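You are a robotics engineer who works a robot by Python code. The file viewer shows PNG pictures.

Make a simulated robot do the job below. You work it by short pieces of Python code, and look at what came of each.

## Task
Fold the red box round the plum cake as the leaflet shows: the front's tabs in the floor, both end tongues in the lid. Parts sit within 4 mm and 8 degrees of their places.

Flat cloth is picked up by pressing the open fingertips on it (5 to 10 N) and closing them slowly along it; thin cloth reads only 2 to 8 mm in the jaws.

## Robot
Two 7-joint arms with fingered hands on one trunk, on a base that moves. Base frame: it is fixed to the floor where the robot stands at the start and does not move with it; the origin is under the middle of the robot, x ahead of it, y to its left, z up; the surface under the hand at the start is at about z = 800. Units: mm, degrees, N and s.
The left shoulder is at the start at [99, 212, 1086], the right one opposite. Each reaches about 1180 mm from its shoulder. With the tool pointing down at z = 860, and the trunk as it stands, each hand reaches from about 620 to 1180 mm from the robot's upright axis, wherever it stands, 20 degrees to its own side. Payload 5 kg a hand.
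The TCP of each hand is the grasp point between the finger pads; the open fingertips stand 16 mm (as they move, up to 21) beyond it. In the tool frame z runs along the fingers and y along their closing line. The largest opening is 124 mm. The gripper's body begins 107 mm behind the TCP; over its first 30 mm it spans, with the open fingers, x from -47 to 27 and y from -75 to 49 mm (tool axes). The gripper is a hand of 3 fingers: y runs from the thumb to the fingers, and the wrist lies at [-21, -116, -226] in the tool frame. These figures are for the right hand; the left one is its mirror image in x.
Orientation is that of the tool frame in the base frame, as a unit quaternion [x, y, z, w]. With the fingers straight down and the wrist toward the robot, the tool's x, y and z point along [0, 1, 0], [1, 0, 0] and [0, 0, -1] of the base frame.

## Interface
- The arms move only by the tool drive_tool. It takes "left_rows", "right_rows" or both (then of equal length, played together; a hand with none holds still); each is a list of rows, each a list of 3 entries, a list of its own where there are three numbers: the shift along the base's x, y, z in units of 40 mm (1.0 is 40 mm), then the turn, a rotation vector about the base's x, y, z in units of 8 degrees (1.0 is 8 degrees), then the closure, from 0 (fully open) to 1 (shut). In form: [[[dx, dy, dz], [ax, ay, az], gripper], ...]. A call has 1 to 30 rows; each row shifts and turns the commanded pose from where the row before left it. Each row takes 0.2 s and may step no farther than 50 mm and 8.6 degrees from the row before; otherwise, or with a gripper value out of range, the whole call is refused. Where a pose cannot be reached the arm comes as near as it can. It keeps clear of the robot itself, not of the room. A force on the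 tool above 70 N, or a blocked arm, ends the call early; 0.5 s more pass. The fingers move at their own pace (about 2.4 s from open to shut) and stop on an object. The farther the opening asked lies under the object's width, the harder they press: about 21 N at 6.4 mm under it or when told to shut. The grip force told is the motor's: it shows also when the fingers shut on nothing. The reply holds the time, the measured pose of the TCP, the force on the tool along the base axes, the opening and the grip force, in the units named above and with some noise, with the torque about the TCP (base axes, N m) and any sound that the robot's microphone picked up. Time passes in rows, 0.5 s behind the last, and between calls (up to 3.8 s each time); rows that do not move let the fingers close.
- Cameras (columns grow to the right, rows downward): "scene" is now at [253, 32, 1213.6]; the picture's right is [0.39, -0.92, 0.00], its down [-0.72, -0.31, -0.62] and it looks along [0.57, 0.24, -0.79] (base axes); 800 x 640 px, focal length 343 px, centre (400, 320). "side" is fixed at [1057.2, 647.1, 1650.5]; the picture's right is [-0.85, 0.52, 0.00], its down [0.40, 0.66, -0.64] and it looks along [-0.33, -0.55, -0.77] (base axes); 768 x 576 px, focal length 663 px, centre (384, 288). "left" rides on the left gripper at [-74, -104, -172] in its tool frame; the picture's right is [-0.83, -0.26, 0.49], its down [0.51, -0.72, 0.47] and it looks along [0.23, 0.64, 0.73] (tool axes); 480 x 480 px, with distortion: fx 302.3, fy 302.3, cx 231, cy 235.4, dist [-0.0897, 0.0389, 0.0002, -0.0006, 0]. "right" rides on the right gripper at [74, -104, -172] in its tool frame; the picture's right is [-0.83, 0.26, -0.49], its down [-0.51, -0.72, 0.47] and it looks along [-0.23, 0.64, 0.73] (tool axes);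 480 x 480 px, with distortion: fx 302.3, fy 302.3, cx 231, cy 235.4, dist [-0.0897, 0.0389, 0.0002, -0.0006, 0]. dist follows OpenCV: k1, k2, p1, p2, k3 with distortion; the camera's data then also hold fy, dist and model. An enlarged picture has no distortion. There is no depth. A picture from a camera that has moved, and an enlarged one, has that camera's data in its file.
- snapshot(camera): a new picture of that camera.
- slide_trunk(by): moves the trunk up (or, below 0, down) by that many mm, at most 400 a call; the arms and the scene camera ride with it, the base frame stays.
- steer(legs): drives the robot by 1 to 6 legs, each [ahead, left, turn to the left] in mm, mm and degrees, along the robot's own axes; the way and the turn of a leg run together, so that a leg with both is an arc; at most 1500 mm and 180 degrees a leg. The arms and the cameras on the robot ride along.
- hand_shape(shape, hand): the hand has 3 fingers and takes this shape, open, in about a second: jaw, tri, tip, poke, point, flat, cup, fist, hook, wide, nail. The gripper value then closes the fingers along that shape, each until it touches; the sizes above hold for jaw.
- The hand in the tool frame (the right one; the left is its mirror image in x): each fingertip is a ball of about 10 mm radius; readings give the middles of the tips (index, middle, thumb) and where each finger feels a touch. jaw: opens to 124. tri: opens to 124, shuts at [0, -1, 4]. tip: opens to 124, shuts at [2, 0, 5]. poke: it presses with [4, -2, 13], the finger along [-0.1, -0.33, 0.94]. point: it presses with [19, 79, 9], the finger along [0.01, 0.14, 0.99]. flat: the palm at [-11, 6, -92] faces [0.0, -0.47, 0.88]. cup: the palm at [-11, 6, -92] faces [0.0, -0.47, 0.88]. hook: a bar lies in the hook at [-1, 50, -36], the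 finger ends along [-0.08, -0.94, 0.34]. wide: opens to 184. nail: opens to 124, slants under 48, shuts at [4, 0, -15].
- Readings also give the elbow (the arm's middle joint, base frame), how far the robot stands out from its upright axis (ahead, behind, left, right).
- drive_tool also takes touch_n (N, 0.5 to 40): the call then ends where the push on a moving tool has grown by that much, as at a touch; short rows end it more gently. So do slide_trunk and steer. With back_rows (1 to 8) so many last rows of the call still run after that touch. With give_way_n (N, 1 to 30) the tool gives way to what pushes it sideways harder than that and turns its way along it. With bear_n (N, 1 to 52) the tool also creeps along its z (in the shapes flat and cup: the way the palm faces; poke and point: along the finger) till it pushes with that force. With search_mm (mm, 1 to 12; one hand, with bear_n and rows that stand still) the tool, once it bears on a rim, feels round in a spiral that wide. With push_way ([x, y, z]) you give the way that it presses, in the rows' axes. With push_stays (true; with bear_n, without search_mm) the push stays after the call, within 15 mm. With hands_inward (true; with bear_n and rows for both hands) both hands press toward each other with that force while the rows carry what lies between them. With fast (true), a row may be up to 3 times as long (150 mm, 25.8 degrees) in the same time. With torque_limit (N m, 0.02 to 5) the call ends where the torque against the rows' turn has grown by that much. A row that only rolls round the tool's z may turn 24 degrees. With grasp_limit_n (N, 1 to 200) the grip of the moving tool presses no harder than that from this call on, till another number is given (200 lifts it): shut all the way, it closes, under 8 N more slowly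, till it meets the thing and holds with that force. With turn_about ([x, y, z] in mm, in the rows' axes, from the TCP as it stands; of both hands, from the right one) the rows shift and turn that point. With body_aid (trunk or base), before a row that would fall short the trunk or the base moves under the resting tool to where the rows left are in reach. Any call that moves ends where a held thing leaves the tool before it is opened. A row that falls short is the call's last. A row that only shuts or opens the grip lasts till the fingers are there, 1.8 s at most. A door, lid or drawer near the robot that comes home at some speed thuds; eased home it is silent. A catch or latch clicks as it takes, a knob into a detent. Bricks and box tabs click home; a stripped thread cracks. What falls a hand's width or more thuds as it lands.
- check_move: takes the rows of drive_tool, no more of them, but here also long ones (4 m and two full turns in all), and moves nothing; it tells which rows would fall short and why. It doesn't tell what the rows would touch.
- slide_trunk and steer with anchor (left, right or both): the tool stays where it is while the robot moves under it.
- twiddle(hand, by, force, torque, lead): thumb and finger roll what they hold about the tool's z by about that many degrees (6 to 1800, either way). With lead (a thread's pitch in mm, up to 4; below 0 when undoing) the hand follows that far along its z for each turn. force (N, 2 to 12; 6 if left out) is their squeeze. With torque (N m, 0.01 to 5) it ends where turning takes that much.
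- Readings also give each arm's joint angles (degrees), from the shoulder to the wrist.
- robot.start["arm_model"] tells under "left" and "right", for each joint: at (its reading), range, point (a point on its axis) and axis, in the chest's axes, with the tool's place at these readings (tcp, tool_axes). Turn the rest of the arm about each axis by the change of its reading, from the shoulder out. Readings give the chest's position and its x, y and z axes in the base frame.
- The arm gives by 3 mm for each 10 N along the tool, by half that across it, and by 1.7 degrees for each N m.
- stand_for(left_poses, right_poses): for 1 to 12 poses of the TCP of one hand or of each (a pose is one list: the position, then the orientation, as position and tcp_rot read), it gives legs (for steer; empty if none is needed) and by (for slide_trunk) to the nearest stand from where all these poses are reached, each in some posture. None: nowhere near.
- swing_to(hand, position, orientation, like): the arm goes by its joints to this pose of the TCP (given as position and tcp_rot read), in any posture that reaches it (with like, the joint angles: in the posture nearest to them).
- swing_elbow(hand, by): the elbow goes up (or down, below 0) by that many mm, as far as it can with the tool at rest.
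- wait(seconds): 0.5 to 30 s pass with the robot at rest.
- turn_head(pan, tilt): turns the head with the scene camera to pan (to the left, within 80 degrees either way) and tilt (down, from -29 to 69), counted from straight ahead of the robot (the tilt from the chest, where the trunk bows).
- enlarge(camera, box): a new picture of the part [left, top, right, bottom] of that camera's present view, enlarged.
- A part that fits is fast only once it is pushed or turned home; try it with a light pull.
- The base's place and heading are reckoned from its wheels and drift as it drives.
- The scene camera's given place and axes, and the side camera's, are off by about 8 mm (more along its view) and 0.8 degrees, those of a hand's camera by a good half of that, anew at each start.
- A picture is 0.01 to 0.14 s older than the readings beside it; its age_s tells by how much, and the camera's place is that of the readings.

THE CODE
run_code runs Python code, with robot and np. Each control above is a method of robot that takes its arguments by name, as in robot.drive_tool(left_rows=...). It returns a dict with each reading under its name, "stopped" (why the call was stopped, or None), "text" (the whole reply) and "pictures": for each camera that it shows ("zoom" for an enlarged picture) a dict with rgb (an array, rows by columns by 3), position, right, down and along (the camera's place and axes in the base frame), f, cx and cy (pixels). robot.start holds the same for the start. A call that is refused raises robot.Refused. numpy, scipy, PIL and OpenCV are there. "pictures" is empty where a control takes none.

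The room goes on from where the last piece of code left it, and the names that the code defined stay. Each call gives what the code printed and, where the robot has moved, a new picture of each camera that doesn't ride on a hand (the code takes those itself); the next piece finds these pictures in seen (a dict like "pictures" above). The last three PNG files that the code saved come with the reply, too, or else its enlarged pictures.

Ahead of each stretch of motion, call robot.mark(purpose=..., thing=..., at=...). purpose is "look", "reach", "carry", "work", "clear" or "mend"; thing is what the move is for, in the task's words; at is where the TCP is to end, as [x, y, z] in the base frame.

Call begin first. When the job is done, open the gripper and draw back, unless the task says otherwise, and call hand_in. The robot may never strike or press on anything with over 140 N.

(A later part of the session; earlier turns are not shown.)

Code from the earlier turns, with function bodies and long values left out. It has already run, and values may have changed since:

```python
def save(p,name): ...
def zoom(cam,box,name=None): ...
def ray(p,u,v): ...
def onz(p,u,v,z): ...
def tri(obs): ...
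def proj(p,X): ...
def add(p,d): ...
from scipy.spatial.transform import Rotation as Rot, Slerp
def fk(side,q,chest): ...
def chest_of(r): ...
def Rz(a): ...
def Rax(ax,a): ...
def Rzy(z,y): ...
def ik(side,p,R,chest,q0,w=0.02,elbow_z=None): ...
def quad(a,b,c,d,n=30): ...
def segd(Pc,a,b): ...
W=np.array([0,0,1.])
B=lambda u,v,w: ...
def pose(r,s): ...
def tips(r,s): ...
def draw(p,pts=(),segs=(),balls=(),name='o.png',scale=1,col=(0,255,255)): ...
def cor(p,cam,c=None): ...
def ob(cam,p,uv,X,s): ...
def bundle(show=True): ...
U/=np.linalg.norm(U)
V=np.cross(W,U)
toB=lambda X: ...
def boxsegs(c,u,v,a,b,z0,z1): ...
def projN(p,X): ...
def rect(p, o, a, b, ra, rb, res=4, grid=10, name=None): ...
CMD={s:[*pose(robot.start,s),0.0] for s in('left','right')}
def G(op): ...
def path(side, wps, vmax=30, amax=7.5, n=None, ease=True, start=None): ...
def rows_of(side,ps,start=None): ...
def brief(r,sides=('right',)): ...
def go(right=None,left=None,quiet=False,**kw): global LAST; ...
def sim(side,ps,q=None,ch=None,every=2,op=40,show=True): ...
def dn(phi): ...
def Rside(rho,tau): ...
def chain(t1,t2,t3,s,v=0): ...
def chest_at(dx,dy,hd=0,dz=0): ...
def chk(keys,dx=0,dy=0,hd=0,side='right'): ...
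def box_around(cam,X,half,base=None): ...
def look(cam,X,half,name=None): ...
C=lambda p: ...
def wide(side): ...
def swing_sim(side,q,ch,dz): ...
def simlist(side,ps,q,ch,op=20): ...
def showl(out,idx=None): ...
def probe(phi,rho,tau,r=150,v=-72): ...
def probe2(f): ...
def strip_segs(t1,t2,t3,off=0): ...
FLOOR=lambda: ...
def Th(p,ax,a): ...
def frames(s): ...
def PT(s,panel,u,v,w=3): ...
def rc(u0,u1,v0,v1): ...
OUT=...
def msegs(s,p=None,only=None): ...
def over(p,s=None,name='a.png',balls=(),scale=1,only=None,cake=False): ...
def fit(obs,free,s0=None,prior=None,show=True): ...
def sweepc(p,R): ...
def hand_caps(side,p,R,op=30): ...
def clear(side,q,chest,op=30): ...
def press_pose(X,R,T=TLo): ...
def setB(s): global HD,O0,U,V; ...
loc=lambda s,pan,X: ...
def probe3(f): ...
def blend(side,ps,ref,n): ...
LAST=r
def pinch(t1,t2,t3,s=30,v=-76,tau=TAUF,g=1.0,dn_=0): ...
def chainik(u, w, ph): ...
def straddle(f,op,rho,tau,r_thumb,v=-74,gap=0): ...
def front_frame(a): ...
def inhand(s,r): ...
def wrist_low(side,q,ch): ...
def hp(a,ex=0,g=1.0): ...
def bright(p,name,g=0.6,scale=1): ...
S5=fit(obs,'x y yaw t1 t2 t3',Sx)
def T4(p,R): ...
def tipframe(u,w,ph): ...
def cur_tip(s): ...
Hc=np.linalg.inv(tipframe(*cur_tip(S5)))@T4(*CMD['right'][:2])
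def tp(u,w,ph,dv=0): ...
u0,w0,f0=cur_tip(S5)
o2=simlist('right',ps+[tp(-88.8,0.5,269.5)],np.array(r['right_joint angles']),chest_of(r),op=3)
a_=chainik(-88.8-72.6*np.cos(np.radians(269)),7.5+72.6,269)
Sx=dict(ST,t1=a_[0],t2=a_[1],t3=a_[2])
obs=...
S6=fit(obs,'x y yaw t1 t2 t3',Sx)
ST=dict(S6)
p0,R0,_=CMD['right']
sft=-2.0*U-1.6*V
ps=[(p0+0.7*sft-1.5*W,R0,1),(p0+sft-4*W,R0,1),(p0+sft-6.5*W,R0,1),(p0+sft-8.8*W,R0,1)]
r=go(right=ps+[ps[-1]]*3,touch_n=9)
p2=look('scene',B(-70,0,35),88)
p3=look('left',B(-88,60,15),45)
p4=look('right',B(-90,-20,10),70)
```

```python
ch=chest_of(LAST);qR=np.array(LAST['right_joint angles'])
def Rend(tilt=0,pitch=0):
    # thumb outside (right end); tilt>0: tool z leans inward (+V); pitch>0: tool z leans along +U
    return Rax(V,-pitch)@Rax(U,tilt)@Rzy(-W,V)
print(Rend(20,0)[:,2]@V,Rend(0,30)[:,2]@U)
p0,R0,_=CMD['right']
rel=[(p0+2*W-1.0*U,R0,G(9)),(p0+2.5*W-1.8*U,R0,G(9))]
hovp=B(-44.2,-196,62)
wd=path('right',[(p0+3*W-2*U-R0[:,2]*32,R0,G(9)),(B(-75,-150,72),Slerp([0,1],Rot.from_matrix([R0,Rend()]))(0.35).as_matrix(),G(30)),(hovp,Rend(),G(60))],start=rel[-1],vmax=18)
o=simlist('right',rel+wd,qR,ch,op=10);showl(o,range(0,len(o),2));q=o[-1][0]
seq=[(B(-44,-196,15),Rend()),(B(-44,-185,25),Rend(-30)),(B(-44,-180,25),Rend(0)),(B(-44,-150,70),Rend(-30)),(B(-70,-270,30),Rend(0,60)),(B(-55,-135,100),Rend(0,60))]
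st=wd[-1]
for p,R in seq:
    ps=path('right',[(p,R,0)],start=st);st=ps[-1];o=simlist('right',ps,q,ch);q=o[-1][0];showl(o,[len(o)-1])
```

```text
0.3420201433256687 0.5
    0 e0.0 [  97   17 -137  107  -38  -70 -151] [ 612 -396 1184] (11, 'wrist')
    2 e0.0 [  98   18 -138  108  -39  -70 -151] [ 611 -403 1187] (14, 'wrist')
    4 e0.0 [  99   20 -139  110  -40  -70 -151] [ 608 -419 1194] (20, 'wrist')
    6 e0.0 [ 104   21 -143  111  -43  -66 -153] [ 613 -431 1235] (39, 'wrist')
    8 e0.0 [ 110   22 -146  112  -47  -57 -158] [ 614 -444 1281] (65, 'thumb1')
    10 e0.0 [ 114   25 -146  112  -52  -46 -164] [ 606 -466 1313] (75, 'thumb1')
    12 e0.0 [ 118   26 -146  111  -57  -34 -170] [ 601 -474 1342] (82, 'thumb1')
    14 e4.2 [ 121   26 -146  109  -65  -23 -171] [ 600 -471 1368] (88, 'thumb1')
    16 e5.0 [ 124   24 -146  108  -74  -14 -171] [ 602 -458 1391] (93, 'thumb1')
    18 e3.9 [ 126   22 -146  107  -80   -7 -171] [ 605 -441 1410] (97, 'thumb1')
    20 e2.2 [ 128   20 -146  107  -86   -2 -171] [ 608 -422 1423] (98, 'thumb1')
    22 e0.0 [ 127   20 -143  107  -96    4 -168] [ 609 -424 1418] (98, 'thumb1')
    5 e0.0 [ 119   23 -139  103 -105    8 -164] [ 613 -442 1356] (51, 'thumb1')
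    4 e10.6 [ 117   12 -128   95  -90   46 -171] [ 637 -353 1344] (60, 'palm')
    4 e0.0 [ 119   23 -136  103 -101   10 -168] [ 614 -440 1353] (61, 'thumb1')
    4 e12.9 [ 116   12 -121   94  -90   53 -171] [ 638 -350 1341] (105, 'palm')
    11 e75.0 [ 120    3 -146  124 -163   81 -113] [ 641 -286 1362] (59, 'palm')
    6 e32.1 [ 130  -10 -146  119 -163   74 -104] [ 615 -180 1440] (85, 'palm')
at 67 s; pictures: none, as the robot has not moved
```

```python
def boxcloud(s):
    T=frames(s);P_=[]
    for k,polys in OUT.items():
        a=np.array(polys[0]);lo,hi=a.min(0),a.max(0)
        for u in np.linspace(lo[0],hi[0],8):
            for v in np.linspace(lo[1],hi[1],10): P_.append((T[k]@np.array([u,v,1.5,1]))[:3])
    return np.array(P_)
ST=dict(S6,t1=90.5,t2=89.5,t3=90.5);BC=boxcloud(ST)
def capcloud(side,r,op):
    p,R,pts,_=fk(side,r[side+'_joint angles'],chest_of(r));caps=hand_caps(side,p,R,op);d=pts[3]-pts[5];d/=np.linalg.norm(d);caps['bulge']=(pts[5]+d*150,pts[5]+d*180,80);caps['fore']=(pts[3],pts[5],48)
    return caps
def armdist(side,q,ch,other,op):
    p,R,pts,_=fk(side,q,ch);caps=hand_caps(side,p,R,op);d=pts[3]-pts[5];d/=np.linalg.norm(d);caps['bulge']=(pts[5]+d*150,pts[5]+d*180,80)
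    return min((round(segd(a2+np.linspace(0,1,8)[:,None]*(b2-a2),a,b)-r-r2),k,k2) for k,(a,b,r) in caps.items() for k2,(a2,b2,r2) in other.items())
def boxdist(side,p,R,op,cloud): return min((round(segd(cloud,a,b)-r),k) for k,(a,b,r) in hand_caps(side,p,R,op).items())
LC=capcloud('left',LAST,124)
wpose=(B(-95,-150,95),Rax(U,-14)@R0,G(9))
wd=path('right',[(p0+3*W-2*U-R0[:,2]*32,R0,G(9)),wpose],start=rel[-1],vmax=20)
o=simlist('right',rel+wd,qR,ch,op=10);showl(o,[len(o)-1]);qa=o[-1][0]
hovp=B(-44.2,-198,95)
for ez in(1100,1200):
    qb,e=ik('right',hovp,Rend(),ch,[80,35,-90,105,40,-30,40],w=0.003,elbow_z=ez);print(ez,qb.round(),e)
    for t in np.linspace(0,1,9):
        q=qa+(qb-qa)*t;p,R,*_=fk('right',q,ch);print('    ',p.round(),min(clear('right',q,ch,10)[0].values()),boxdist('right',p,R,10,BC),armdist('right',q,ch,LC,10))
    st=(hovp,Rend(),0);q=qb
    for p,R in seq:
        ps=path('right',[(p,R,0)],start=st);st=ps[-1];o=simlist('right',ps,q,ch);q=o[-1][0];showl(o,[len(o)-1])
```

```text
7 e0.0 [ 111   23 -142  123  -24  -68 -163] [ 614 -444 1293] (97, 'palm')
1100 [ 77.  37. -72. 109.  70. -58. -10.] 0.0003316998511427889
     [688.  27. 895.] (97, 'palm') (58, 'fing2') (255, 'fing2', 'fing2')
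     [722.  34. 904.] (82, 'palm') (46, 'fing2') (239, 'fing2', 'fing2')
     [754.  27. 906.] (67, 'palm') (44, 'fing2') (234, 'fing2', 'fing1')
     [777.   8. 899.] (56, 'palm') (36, 'fing1') (241, 'fing2', 'fing1')
     [787. -14. 885.] (54, 'palm') (27, 'fing1') (254, 'fing2', 'fing1')
     [781. -32. 869.] (63, 'palm') (30, 'fing1') (260, 'fing1', 'fing2')
     [763. -41. 861.] (84, 'palm') (36, 'fing2') (254, 'fing1', 'fing2')
     [741. -40. 868.] (107, 'thumb1') (47, 'fing2') (252, 'fing1', 'fing2')
     [724. -33. 895.] (131, 'thumb1') (76, 'fing1') (248, 'fing1', 'cam')
    3 e0.0 [ 72  36 -75 103  67 -53 -13] [ 493 -531 1068] (51, 'thumb1')
    4 e0.0 [ 84  21 -84  93  66 -81  -4] [ 577 -420 1110] (59, 'palm')
    4 e0.0 [ 73  34 -75 103  67 -54 -12] [ 502 -519 1068] (61, 'thumb1')
    4 e0.0 [ 87  18 -83  92  68 -84  -2] [ 595 -391 1132] (104, 'palm')
    11 e0.0 [ 67  44 -97 126 -25 -61  17] [ 431 -589 1058] (30, 'cam')
    6 e0.0 [ 74  28 -92 121 -12 -70  10] [ 520 -474 1054] (100, 'cam')
1200 [ 94.  39. -94. 109.  76. -44.  -4.] 0.0004172331295658278
     [688.  27. 895.] (97, 'palm') (58, 'fing2') (255, 'fing2', 'fing2')
     [726.  18. 896.] (77, 'palm') (59, 'fing2') (250, 'fing2', 'fing2')
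     [759.  -0. 892.] (58, 'palm') (43, 'fing1') (256, 'thumb2', 'fing1')
     [781. -25. 882.] (45, 'palm') (25, 'fing1') (272, 'fing2', 'fing1')
     [789. -49. 867.] (41, 'palm') (14, 'fing1') (287, 'fing2', 'fing2')
     [782. -65. 854.] (51, 'palm') (16, 'fing1') (293, 'fing1', 'fing2')
     [762. -68. 850.] (74, 'palm') (28, 'fing2') (279, 'fing1', 'fing2')
     [740. -56. 862.] (101, 'thumb1') (40, 'fing2') (265, 'fing1', 'fing2')
     [724. -33. 895.] (131, 'thumb1') (76, 'fing1') (248, 'fing1', 'cam')
    3 e0.0 [ 89  37 -96 103  73 -39  -7] [ 540 -538 1161] (51, 'thumb1')
    4 e0.0 [  98   21 -103   93   77  -67    1] [ 613 -415 1207] (59, 'palm')
    4 e0.0 [ 90  35 -96 103  73 -40  -5] [ 548 -526 1163] (61, 'thumb1')
    4 e0.0 [ 101   17 -101   92   81  -70    2] [ 624 -388 1230] (104, 'palm')
    11 e0.0 [  84   41 -116  126  -25  -67   31] [ 503 -567 1128] (30, 'cam')
    6 e0.0 [  89   26 -108  121   -9  -72   25] [ 578 -457 1143] (100, 'cam')
at 67 s; pictures: none, as the robot has not moved
```

```python
wpose=(B(-100,-160,135),Rax(U,-14)@R0,G(30))
robot.mark(purpose='clear',thing='front of the red box',at=wpose[0].round().tolist())
wd=path('right',[(p0+3*W-2*U-R0[:,2]*30,R0,G(9)),(p0+22*W-6*U-R0[:,2]*58,Rax(U,-4)@R0,G(14)),wpose],start=rel[-1],vmax=22)
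r=go(right=rel+wd)
p1=look('side',B(-44,-60,35),120);p2=look('scene',B(-44,-40,35),115);p3=look('left',B(-50,60,35),80)
bright(p1,'a.png');bright(p2,'b.png');bright(p3,'c.png',scale=1.5)
```

```text
t 69.6 stopped: None
right [680.1  18.6 936.1] err [-0.4  0.1  1.1] 0.5 F [-0.3, -0.3, -0.5] T [0.0, -0.03, -0.02] op 28.1 gf 0.0 q [114.1, 26.4, -139.9, 128.1, -21.6, -67.7, -167.2] elb [603.3, -472.5, 1315.0]
  > left_still pressing with: 17
  > left_touch: [-, [21.1, 75.7, 14.9], -]
  > right joints allow a turn about the tool's z of: [350.0, -20.0]
at 70 s; pictures: scene, side, a.png, b.png, c.png
```

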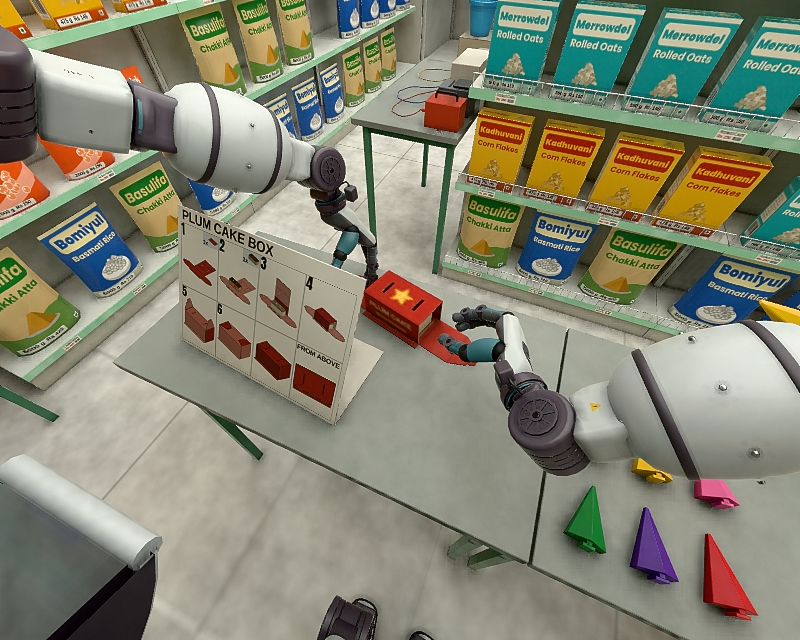

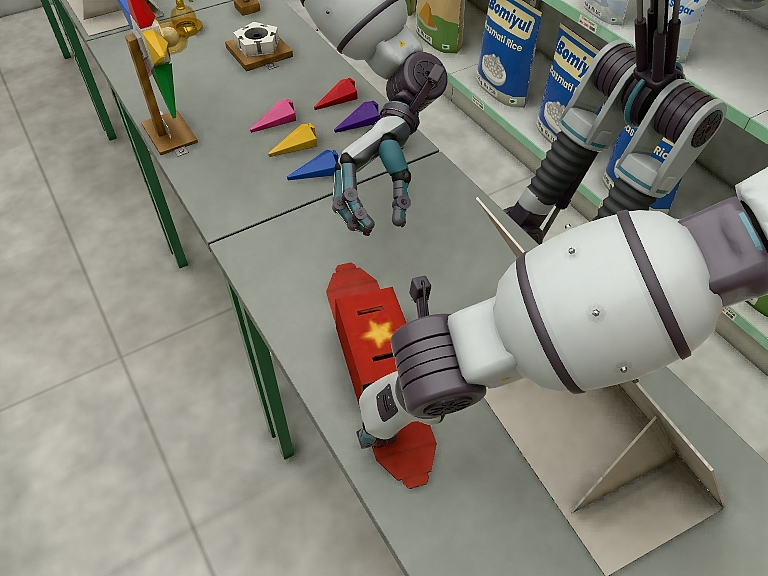

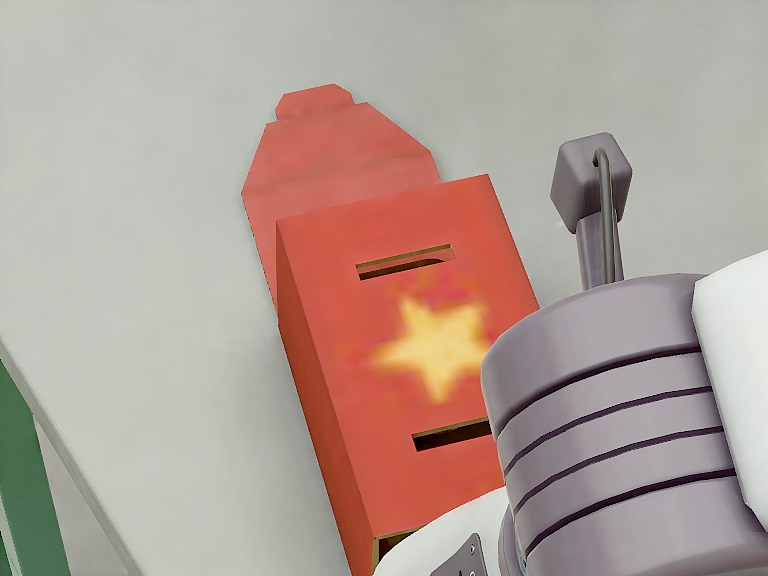

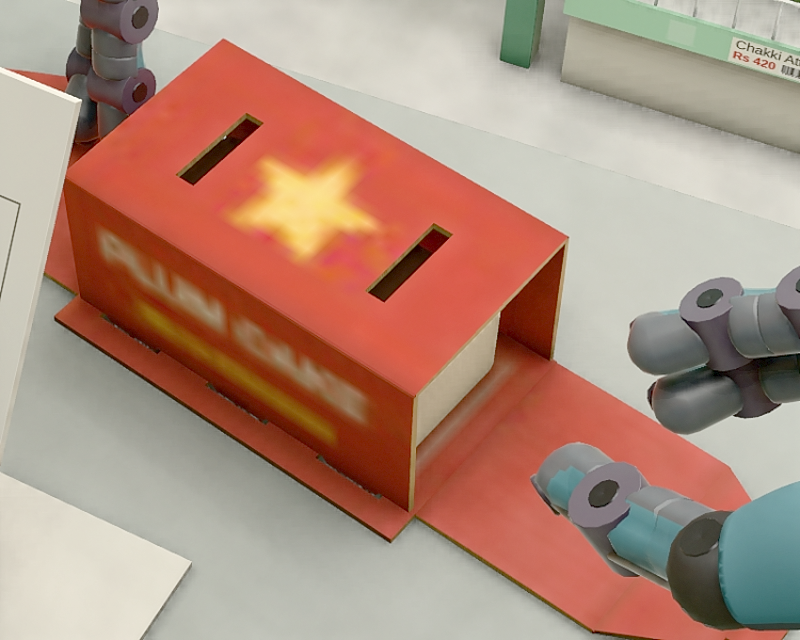

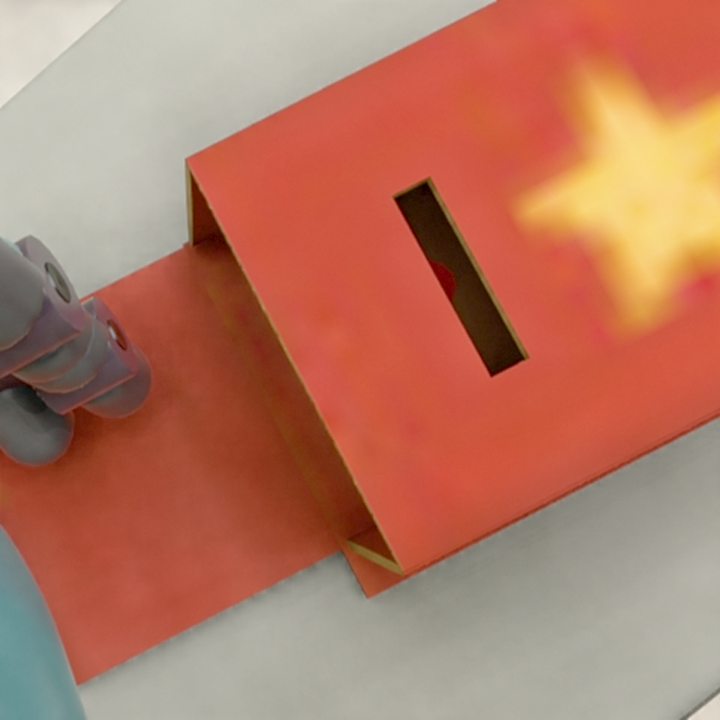

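```python
obs=[(p2,(55,318),'floor',(-102.6,80,3)),(p2,(392,540),'floor',(-102.6,-80,3)),(p2,(415,516),'floor',(-88.2,-80,3)),(p2,(730,465),'endr',(0,-155,3)),(p2,(594,629),'endr',(-88.2,-155,3)),
(p2,(435,223),'lid',(95.8,-38,0)),(p2,(453,234),'lid',(95.8,-46.3,0)),(p2,(367,291),'lid',(135.8,-38,0)),(p2,(385,302),'lid',(135.8,-46.3,0)),(p2,(247,113),'lid',(95.8,46.3,0)),(p2,(264,123),'lid',(95.8,38,0)),(p2,(176,174),'lid',(135.8,46.3,0)),(p2,(192,185),'lid',(135.8,38,0)),(p2,(409,511),'front',(229.6,-78,0)),
(p1,(241,193),'endr',(0,-155,3)),(p1,(431,152),'endr',(-88.2,-155,3)),(p1,(267,124),'flapr',(-20.5,-192,3)),(p1,(366,102),'flapr',(-68,-192,3)),(p1,(282,95),'tonguer',(-32.2,-207.3,3)),(p1,(334,83),'tonguer',(-56.2,-207.3,3)),(p1,(355,264),'lid',(95.8,-46.3,0)),(p1,(360,281),'lid',(95.8,-38,0)),(p1,(450,243),'lid',(135.8,-46.3,0)),(p1,(456,260),'lid',(135.8,-38,0)),(p1,(411,434),'lid',(95.8,38,0)),(p1,(416,453),'lid',(95.8,46.3,0))]
S7=fit(obs,'x y yaw t1 t2 t3',ST);setB(S7);ST=dict(S7);BC=boxcloud(ST)
print('cake corner',toB(onz(C(p2),495,366,803)),toB(onz(C(p2),416,447,803)),'cherry',toB(onz(C(p3),437/1.5,282/1.5,853.8)))
over(p2,ST,'a.png',cake=True);
ch=chest_of(LAST);qa=np.array(LAST['right_joint angles']);hovp=B(-44.2,-200,112)
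qb,e=ik('right',hovp,Rend(),ch,[85,38,-83,109,73,-50,-7],w=0.003,elbow_z=1160);print(qb,e)
for t in np.linspace(0,1,9):
    q=qa+(qb-qa)*t;p,R,*_=fk('right',q,ch);print('    ',p.round(),min(clear('right',q,ch,30)[0].values()),boxdist('right',p,R,30,BC),armdist('right',q,ch,LC,30))
```

```text
{'x': 818.7, 'y': 146.1, 'yaw': -15.3, 't1': 92.6, 't2': 87.4, 't3': 93.1} res [-2, -1, -1, 0, 0, -2, -2, 0, -2, 0, -1, -1, 0, -1, -3, 0, -2, 0, 0, 0, 1, 0, -1, 2, 1, 1, 0, 0, -1, -1, -1, -1, -1, -1, 0, -1, 1, -1, -1, 0, -1, 0, -1, -1, 0, 0, 0, -2, -1, -1, 0, -2]
cake corner [-16.3 -63.5   3. ] [-64.6 -62.8   3. ] cherry [-42.7  40.1  53.8]
[ 87.   39.2 -83.1 109.7  74.5 -51.8  -6.4] 6.2854822534405606e-06
     [681.  20. 938.] (140, 'palm') (85, 'fing2') (262, 'fing2', 'cam')
     [718.  19. 940.] (120, 'palm') (78, 'fing2') (248, 'thumb2', 'cam')
     [752.   6. 937.] (100, 'palm') (76, 'fing2') (247, 'thumb2', 'cam')
     [776. -15. 926.] (85, 'palm') (60, 'fing1') (268, 'thumb2', 'palm')
     [787. -37. 909.] (79, 'palm') (47, 'fing1') (279, 'fing2', 'fing1')
     [782. -54. 891.] (85, 'palm') (48, 'fing1') (284, 'fing1', 'fing2')
     [764. -59. 881.] (104, 'palm') (51, 'fing2') (272, 'fing1', 'fing2')
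     [741. -52. 886.] (126, 'thumb1') (63, 'fing2') (260, 'palm', 'cam')
     [723. -35. 912.] (148, 'thumb1') (86, 'fing1') (243, 'fing1', 'cam')
at 70 s; pictures: a.png
```

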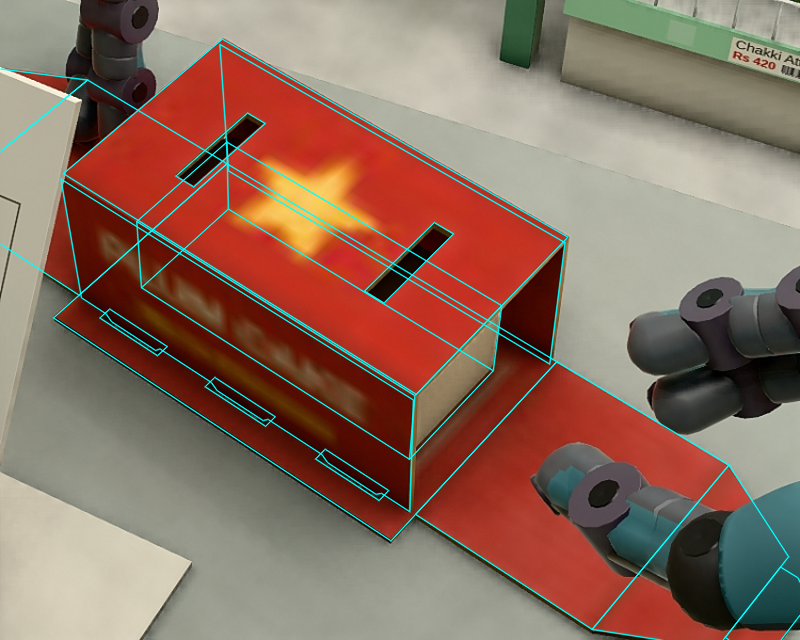

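```python
robot.mark(purpose='reach',thing='right end tongue',at=B(-44.2,-196,10).round().tolist())
r=robot.swing_to(hand='right',position=hovp.tolist(),orientation=Rot.from_matrix(Rend()).as_quat().tolist(),like=qb.tolist());LAST=r
CMD['right'][:2]=[hovp,Rend()];brief(r)
r=robot.hand_shape(shape='nail',hand='right');LAST=r;brief(r);print(r['right_fingertips'])
pn=B(-44.2,-198,45)
r=go(right=path('right',[(pn,Rend(),G(38))],n=9))
print(r['right_fingertips']);tR=tips(r,'right')
p1=look('side',tR[[0,2]].mean(0),55);p2=look('scene',tR[[0,2]].mean(0),65);p3=look('right',tR[[0,2]].mean(0)-[0,0,15],60)
for p,n in((p1,'a'),(p2,'b'),(p3,'c')): over(p,ST,n+'.png',balls=tR,scale=1.5 if p is p3 else 1)
```

```text
t 74.0 stopped: None
right [723.4 -34.8 910.3] err [ 0.1  0.3 -1.7] 0.1 F [0.1, 0.8, 0.0] T [-0.02, 0.03, 0.04] op 27.9 gf 0.1 q [84.8, 38.8, -80.6, 109.5, 73.6, -53.3, -7.1] elb [525.2, -552.5, 1148.5]
  > left_still pressing with: 17
  > left_touch: [-, [21.5, 74.5, 14.9], -]
t 74.9 stopped: None
right [723.6 -34.9 910.4] err [ 0.3  0.2 -1.6] 0.2 F [-0.1, -0.5, 0.3] T [-0.05, -0.01, 0.0] op 114.7 gf 0.1 q [84.8, 38.8, -80.6, 109.6, 73.5, -53.3, -7.1] elb [527.3, -551.9, 1148.8]
  > left_still pressing with: 17
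  > left_touch: [-, [20.8, 75.2, 14.8], -]
[[2.1, 68.4, 4.5], [-12.8, -3.9, -52.3], [0.0, -70.5, 3.6]]
t 78.2 stopped: None
right [723.  -31.8 845.9] err [-0.8  1.4  0.9] 0.3 F [0.5, -1.0, 0.5] T [0.02, -0.02, 0.02] op 37.5 gf 0.0 q [80.9, 37.6, -82.9, 105.8, 70.4, -49.0, -9.3] elb [518.7, -545.4, 1119.5]
  > left_still pressing with: 17
  > left_touch: [-, [21.3, 75.1, 14.9], -]
  > right joints allow a turn about the tool's z of: [110.0, -170.0]
[[2.9, 28.6, -15.6], [-12.9, -4.5, -56.5], [2.0, -29.2, -15.9]]
at 78 s; pictures: scene, side, a.png, b.png, c.png
```

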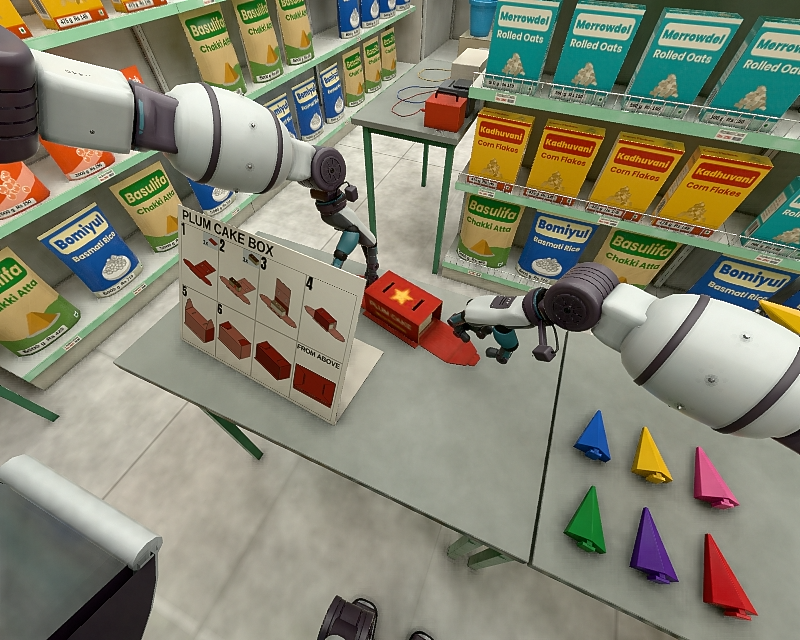

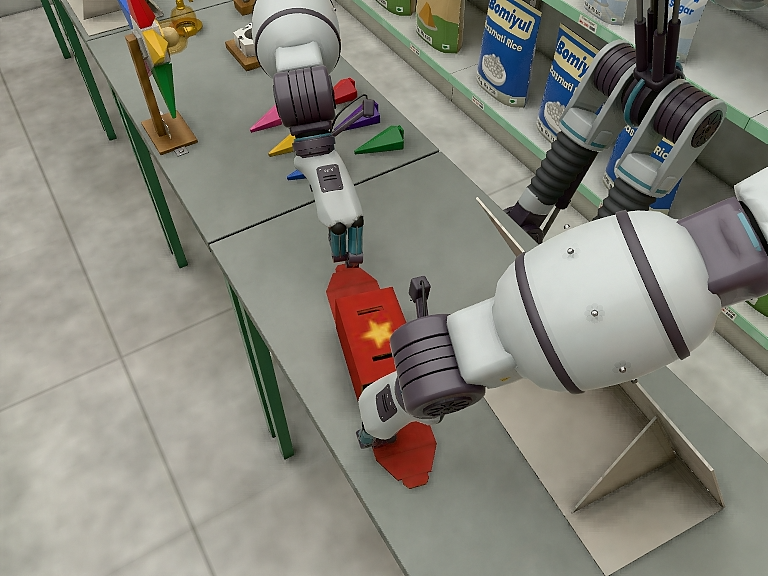

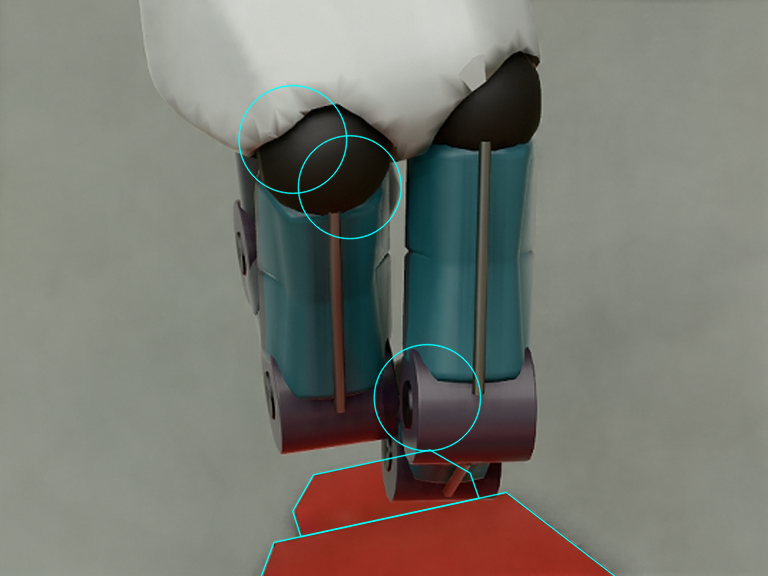

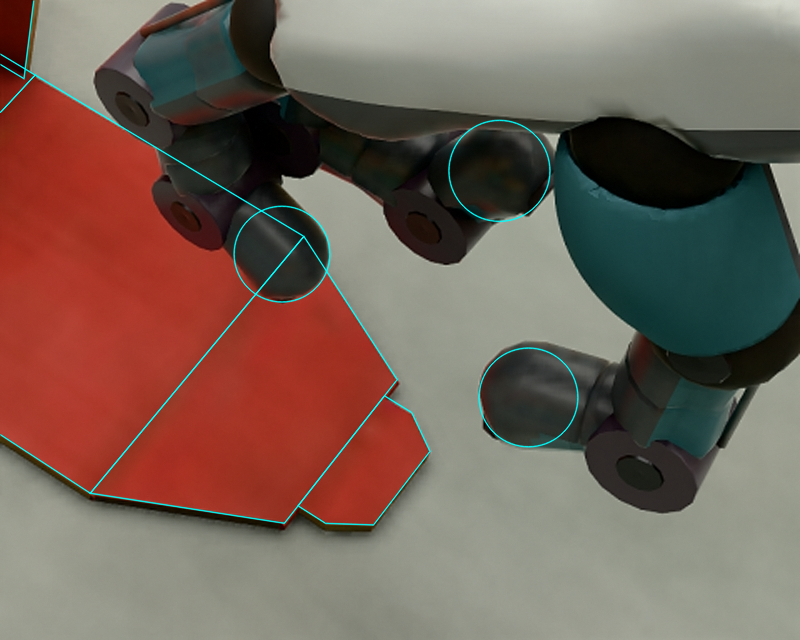

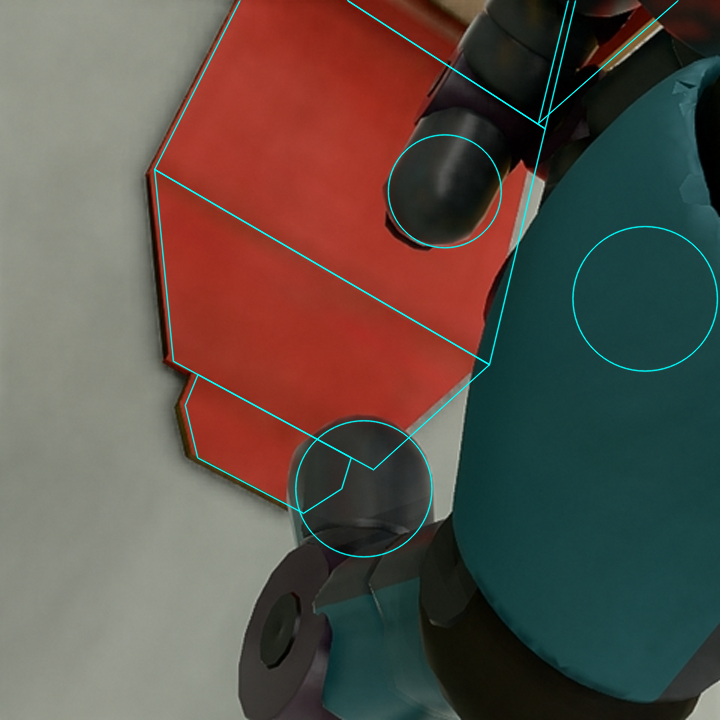

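```python
Rn=Rend(4)
def tcp_for(mid,R,t=np.array([2.5,-0.3,-15.7])): return mid-R@t
pn=tcp_for(B(-44.2,-194.0,13.5),Rn)
r=go(right=path('right',[(pn+9*W,Rn,G(29))],n=5))
r=go(right=[(pn+w*W,Rn,G(29)) for w in(6,3,1,-1,-3,-5)],touch_n=4)
tR=tips(r,'right');print(r['right_fingertips'],[toB(t) for t in tR])
def views(X,h=50,s=None,ov=True,g=0.7):
    global p1,p2,p3
    p1=look('side',X,h);p2=look('scene',X,h);p3=look('right',X,h*0.8)
    for p,n in((p1,'a'),(p2,'b'),(p3,'c')):
        q=dict(p);q['rgb']=255*(p['rgb']/255.)**g;sc=1.5 if p is p3 else 1
        if ov: over(q,s or ST,n+'.png',balls=tips(LAST,'right'),scale=sc)
        else: bright(p,n+'.png',g,sc)
views(B(-44,-195,10),ov=False)
```

```text
t 79.7 stopped: None
right [727.5 -28.5 806.8] err [-0.2  0.1 -0.1] 0.2 F [-0.2, -0.3, 0.3] T [-0.01, 0.0, 0.02] op 29.2 gf 0.2 q [76.8, 37.6, -82.6, 102.7, 71.0, -42.8, -14.1] elb [502.9, -546.2, 1092.9]
  > left_still pressing with: 17
  > left_touch: [-, [22.3, 75.3, 14.9], -]
  > right joints allow a turn about the tool's z of: [120.0, -170.0]
t 81.6 stopped: stopped in row 6 (right hand): the force on the tool changed by as much as was asked; the commanded pose now lies on the row's line, as far along as the tool got
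right [728.2 -27.8 796.7] err [0.5 0.8 3.8] 0.1 F [0.3, -0.5, 1.0] T [0.0, 0.03, 0.0] op 29.2 gf 0.1 q [76.1, 37.2, -82.7, 101.8, 70.7, -42.2, -14.7] elb [504.2, -541.2, 1089.1]
  > left_still pressing with: 17
  > left_touch: [-, [20.2, 74.8, 14.8], -]
  > right_touch: [[9.5, 18.9, -3.9], -, -]
  > right joints allow a turn about the tool's z of: [120.0, -170.0]
  > stopped in row 6 (right hand): the force on the tool changed by as much as was asked; the commanded pose now lies on the row's line, as far along as the tool got
[[3.8, 25.1, -14.4], [-13.2, -4.2, -56.6], [3.6, -26.4, -15.8]] [array([ -45.3, -167.6,   12.8]), array([ -28.2, -199.8,   52.9]), array([ -45. , -219.1,   10.6])]
at 82 s; pictures: scene, side, a.png, b.png, c.png
```

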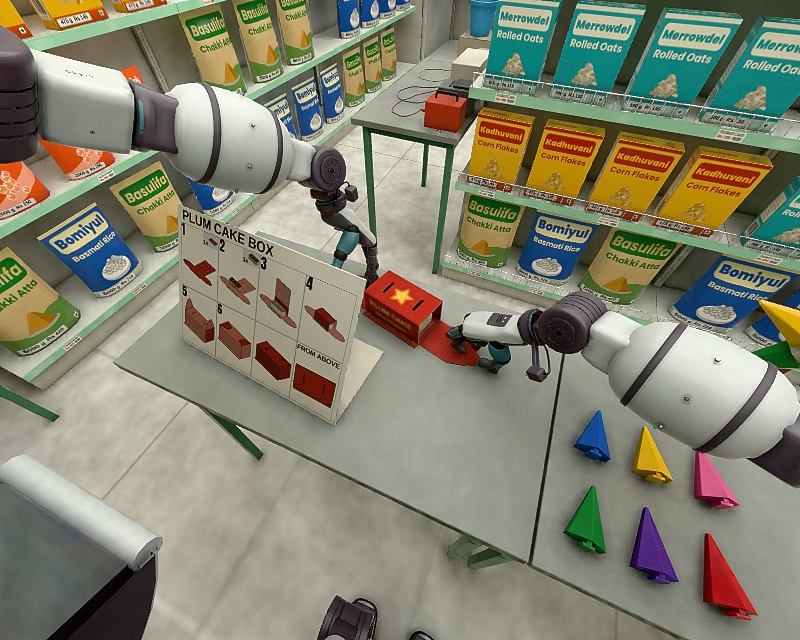

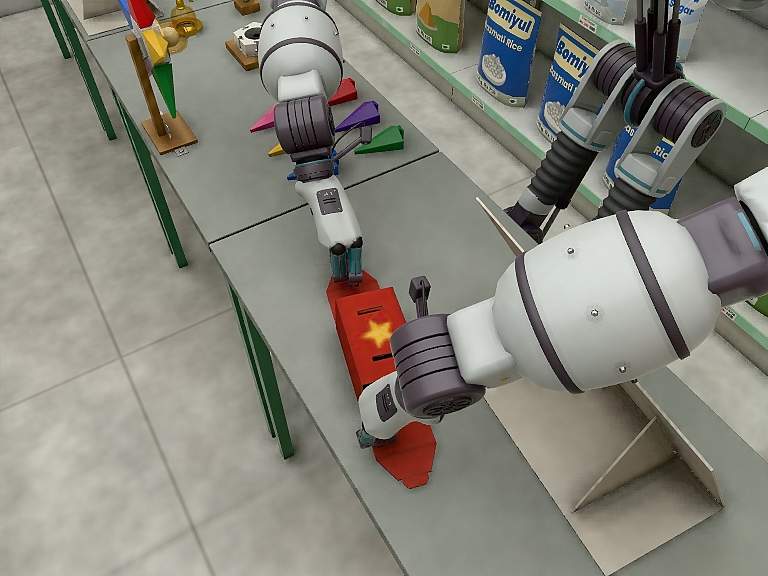

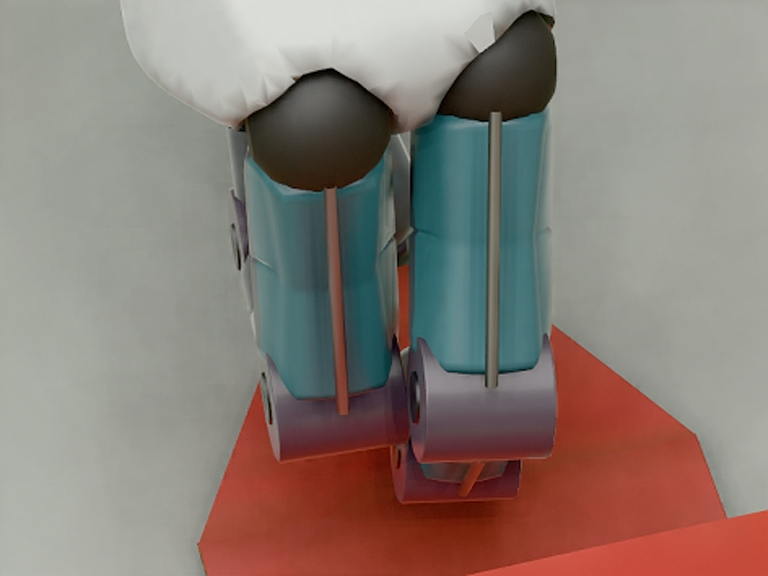

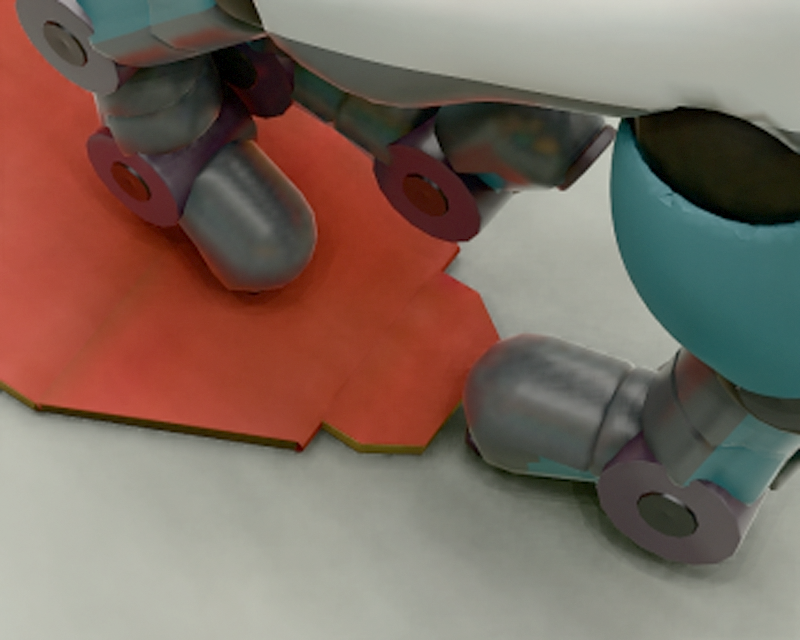

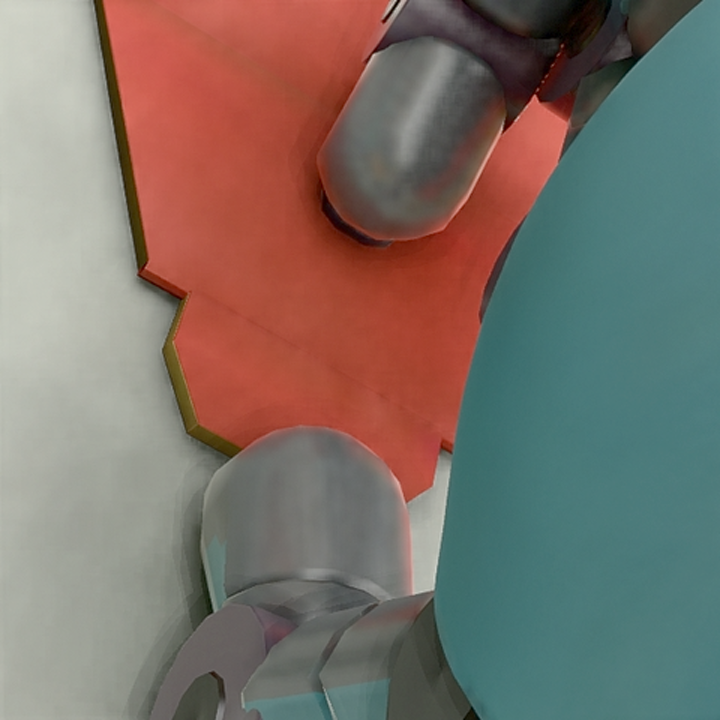

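```python
robot.mark(purpose='work',thing='right end tongue',at=CMD['right'][0].round().tolist())
p0=CMD['right'][0];CMD['right'][1]=Rn
r=go(right=[(p0,Rn,G(29))]*3,bear_n=4,push_way=[0,0,-1])
p0=CMD['right'][0];CMD['right'][1]=Rn
r=go(right=[(p0,Rn,G(16))]*3,bear_n=4,push_way=[0,0,-1],grasp_limit_n=6)
tR=tips(r,'right');print(r['right_fingertips'],[toB(t) for t in tR])
views(B(-44,-195,10),h=42,ov=False)
```

```text
t 82.3 stopped: None
right [728.1 -27.5 796.2] err [-0.1  0.3 -0.5] 0.1 F [1.5, 0.3, 3.4] T [0.04, 0.01, 0.02] op 29.8 gf 0.0 q [76.0, 37.2, -82.7, 101.8, 70.7, -42.1, -14.8] elb [501.1, -541.6, 1089.9]
  > left_mean force: [-0.83, 1.62, 17.49]
  > left_still pressing with: 17
  > left_touch: [-, [21.9, 74.7, 15.7], -]
  > right_mean force: [0.35, 0.31, 2.81]
  > right_touch: [[9.4, 19.0, -4.5], -, -]
  > right joints allow a turn about the tool's z of: [160.0, -170.0]
t 83.8 stopped: None
right [727.7 -29.7 794.7] err [-0.4 -2.2 -1.5] 0.2 F [-0.5, -4.9, 3.2] T [-0.02, -0.01, -0.07] op 18.2 gf 6.1 q [76.0, 37.3, -82.7, 101.8, 70.7, -42.2, -14.9] elb [499.2, -540.2, 1087.9]
  > left_mean force: [-1.12, 1.83, 16.38]
  > left_still pressing with: 17
  > left_touch: [-, [21.8, 74.7, 15.2], -]
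  > right_mean force: [-0.42, -2.23, 2.48]
  > right_touch: [[11.0, 9.4, -6.6], -, [-1.6, -13.4, -6.3]]
  > right joints allow a turn about the tool's z of: [160.0, -170.0]
[[6.1, 15.6, -15.9], [-13.3, -4.6, -66.5], [3.0, -20.7, -17.0]] [array([ -47.5, -179.2,   11.6]), array([ -28.1, -202.7,   60.7]), array([ -44.4, -215.5,   10.2])]
at 84 s; pictures: scene, side, a.png, b.png, c.png
```

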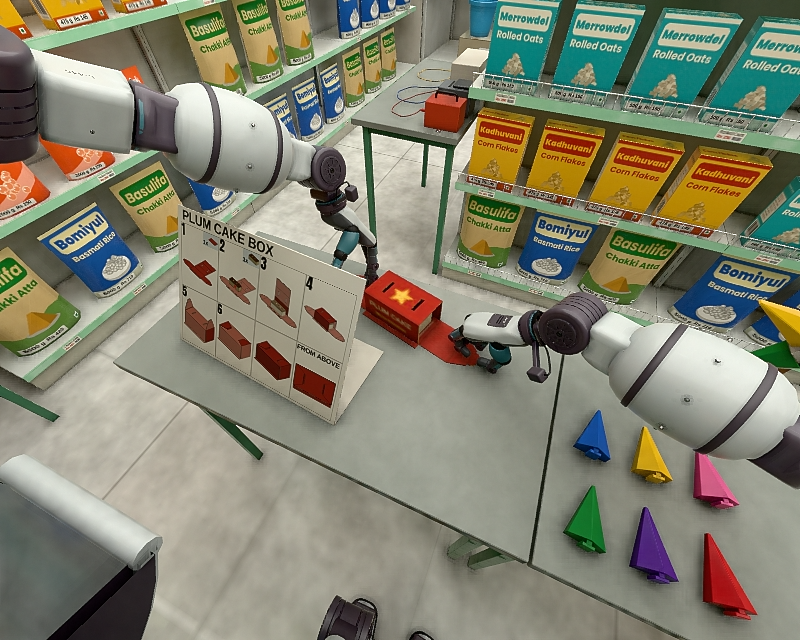

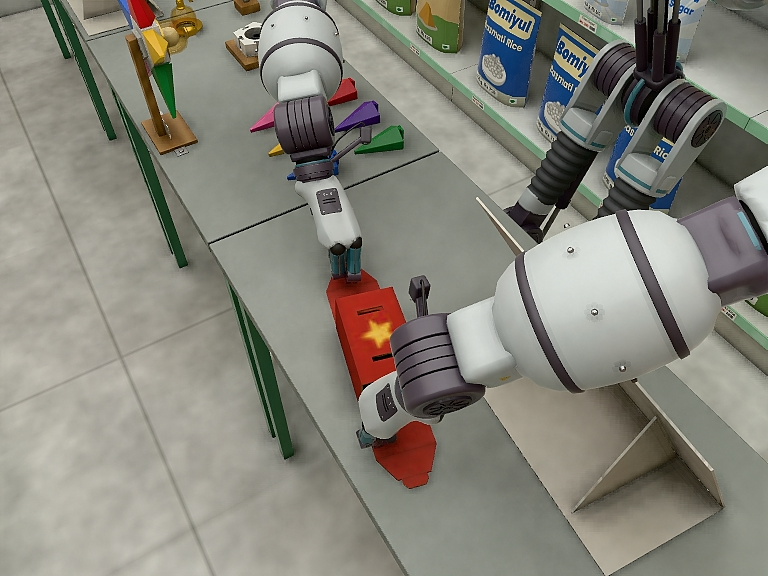

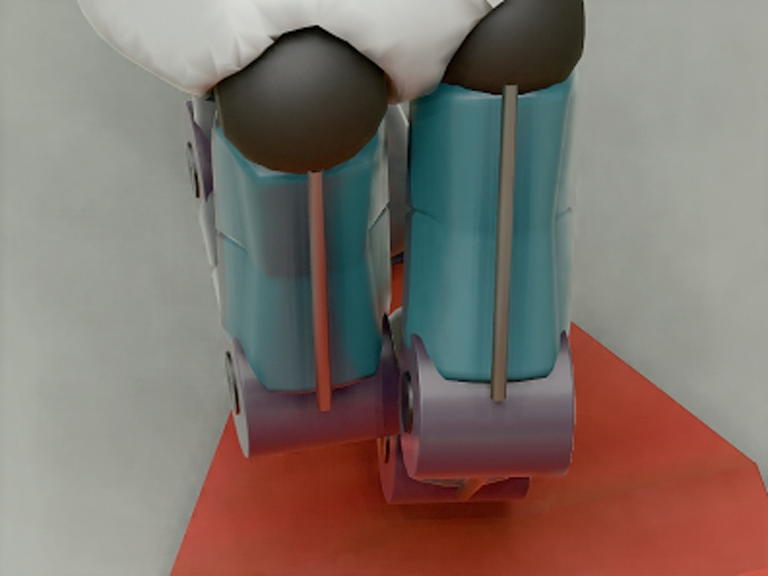

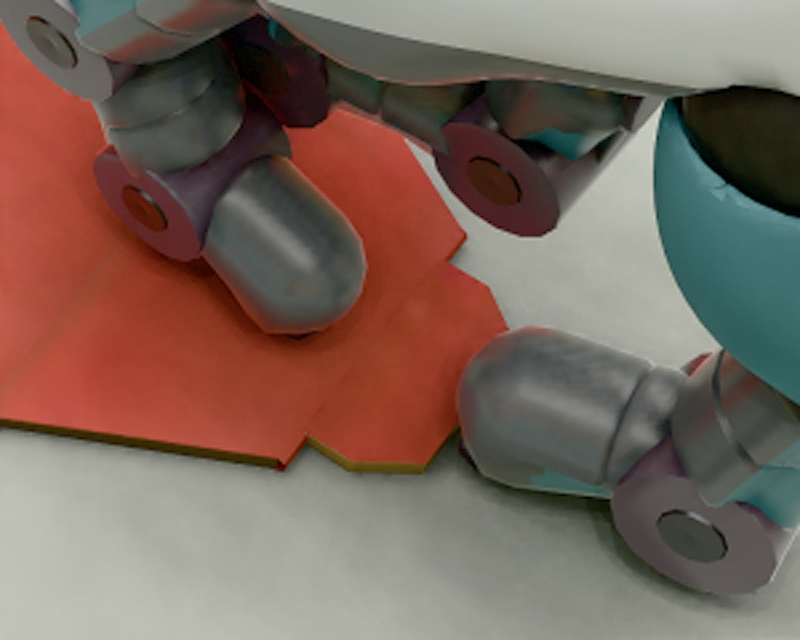

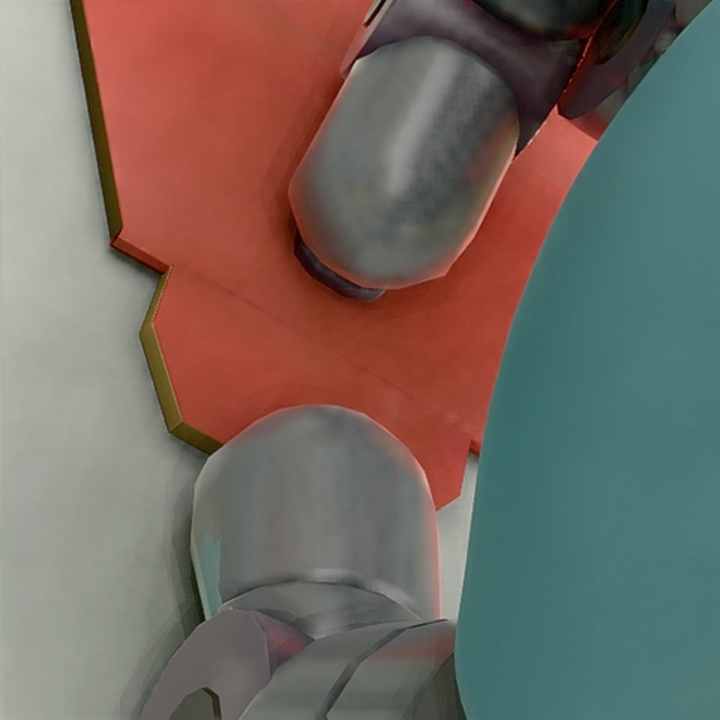

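```python
def about(ps,X,Rr,shift=0,g=None):
    p,R,g0=ps;return (X+Rr@(p-X)+shift,Rr@R,g0 if g is None else g)
pm,Rm=pose(LAST,'right');piv=pm+Rm@np.array([6,9.4,-6.0]);print(toB(piv),toB(pm+Rm@np.array([-1.6,-13.4,-6.3])))
CMD['right'][1]=Rn
c0=tuple(CMD['right'])
ps=[about(c0,piv,Rax(U,-a),s*V-0.8*W) for a,s in((2,0.8),(4.5,1.8),(7,2.6),(10,3.4),(12,4.0))]
r=go(right=ps+[ps[-1]]*2,grasp_limit_n=9)
tR=tips(r,'right');print(r['right_fingertips'],[toB(t) for t in tR])
views(B(-44,-195,10),h=42,ov=False)
```

```text
[ -47.4 -184.7    1.3] [ -39.8 -207.4    0.1]
t 85.7 stopped: None
right [728.6 -28.4 796.4] err [ 0.2 -1.4  0.5] 0.6 F [-2.0, -7.0, 6.7] T [0.19, 0.02, 0.03] op 17.3 gf 3.0 q [80.3, 32.6, -85.2, 99.9, 67.7, -54.1, -8.3] elb [534.2, -507.3, 1103.3]
  > left_mean force: [-0.34, 1.78, 16.78]
  > left_still pressing with: 17
  > left_touch: [-, [21.3, 74.5, 14.6], -]
  > right_mean force: [-1.66, -6.43, 6.4]
  > right_touch: [[9.4, 17.8, -8.1], -, [-2.5, -16.1, -4.8]]
  > right joints allow a turn about the tool's z of: [110.0, -170.0]
[[5.8, 13.6, -17.0], [-13.0, -5.1, -61.5], [3.3, -23.5, -16.2]] [array([ -46.6, -176.4,   11.5]), array([ -27.8, -189.3,   58. ]), array([ -44.2, -213.3,   15.5])]
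at 86 s; pictures: scene, side, a.png, b.png, c.png
```

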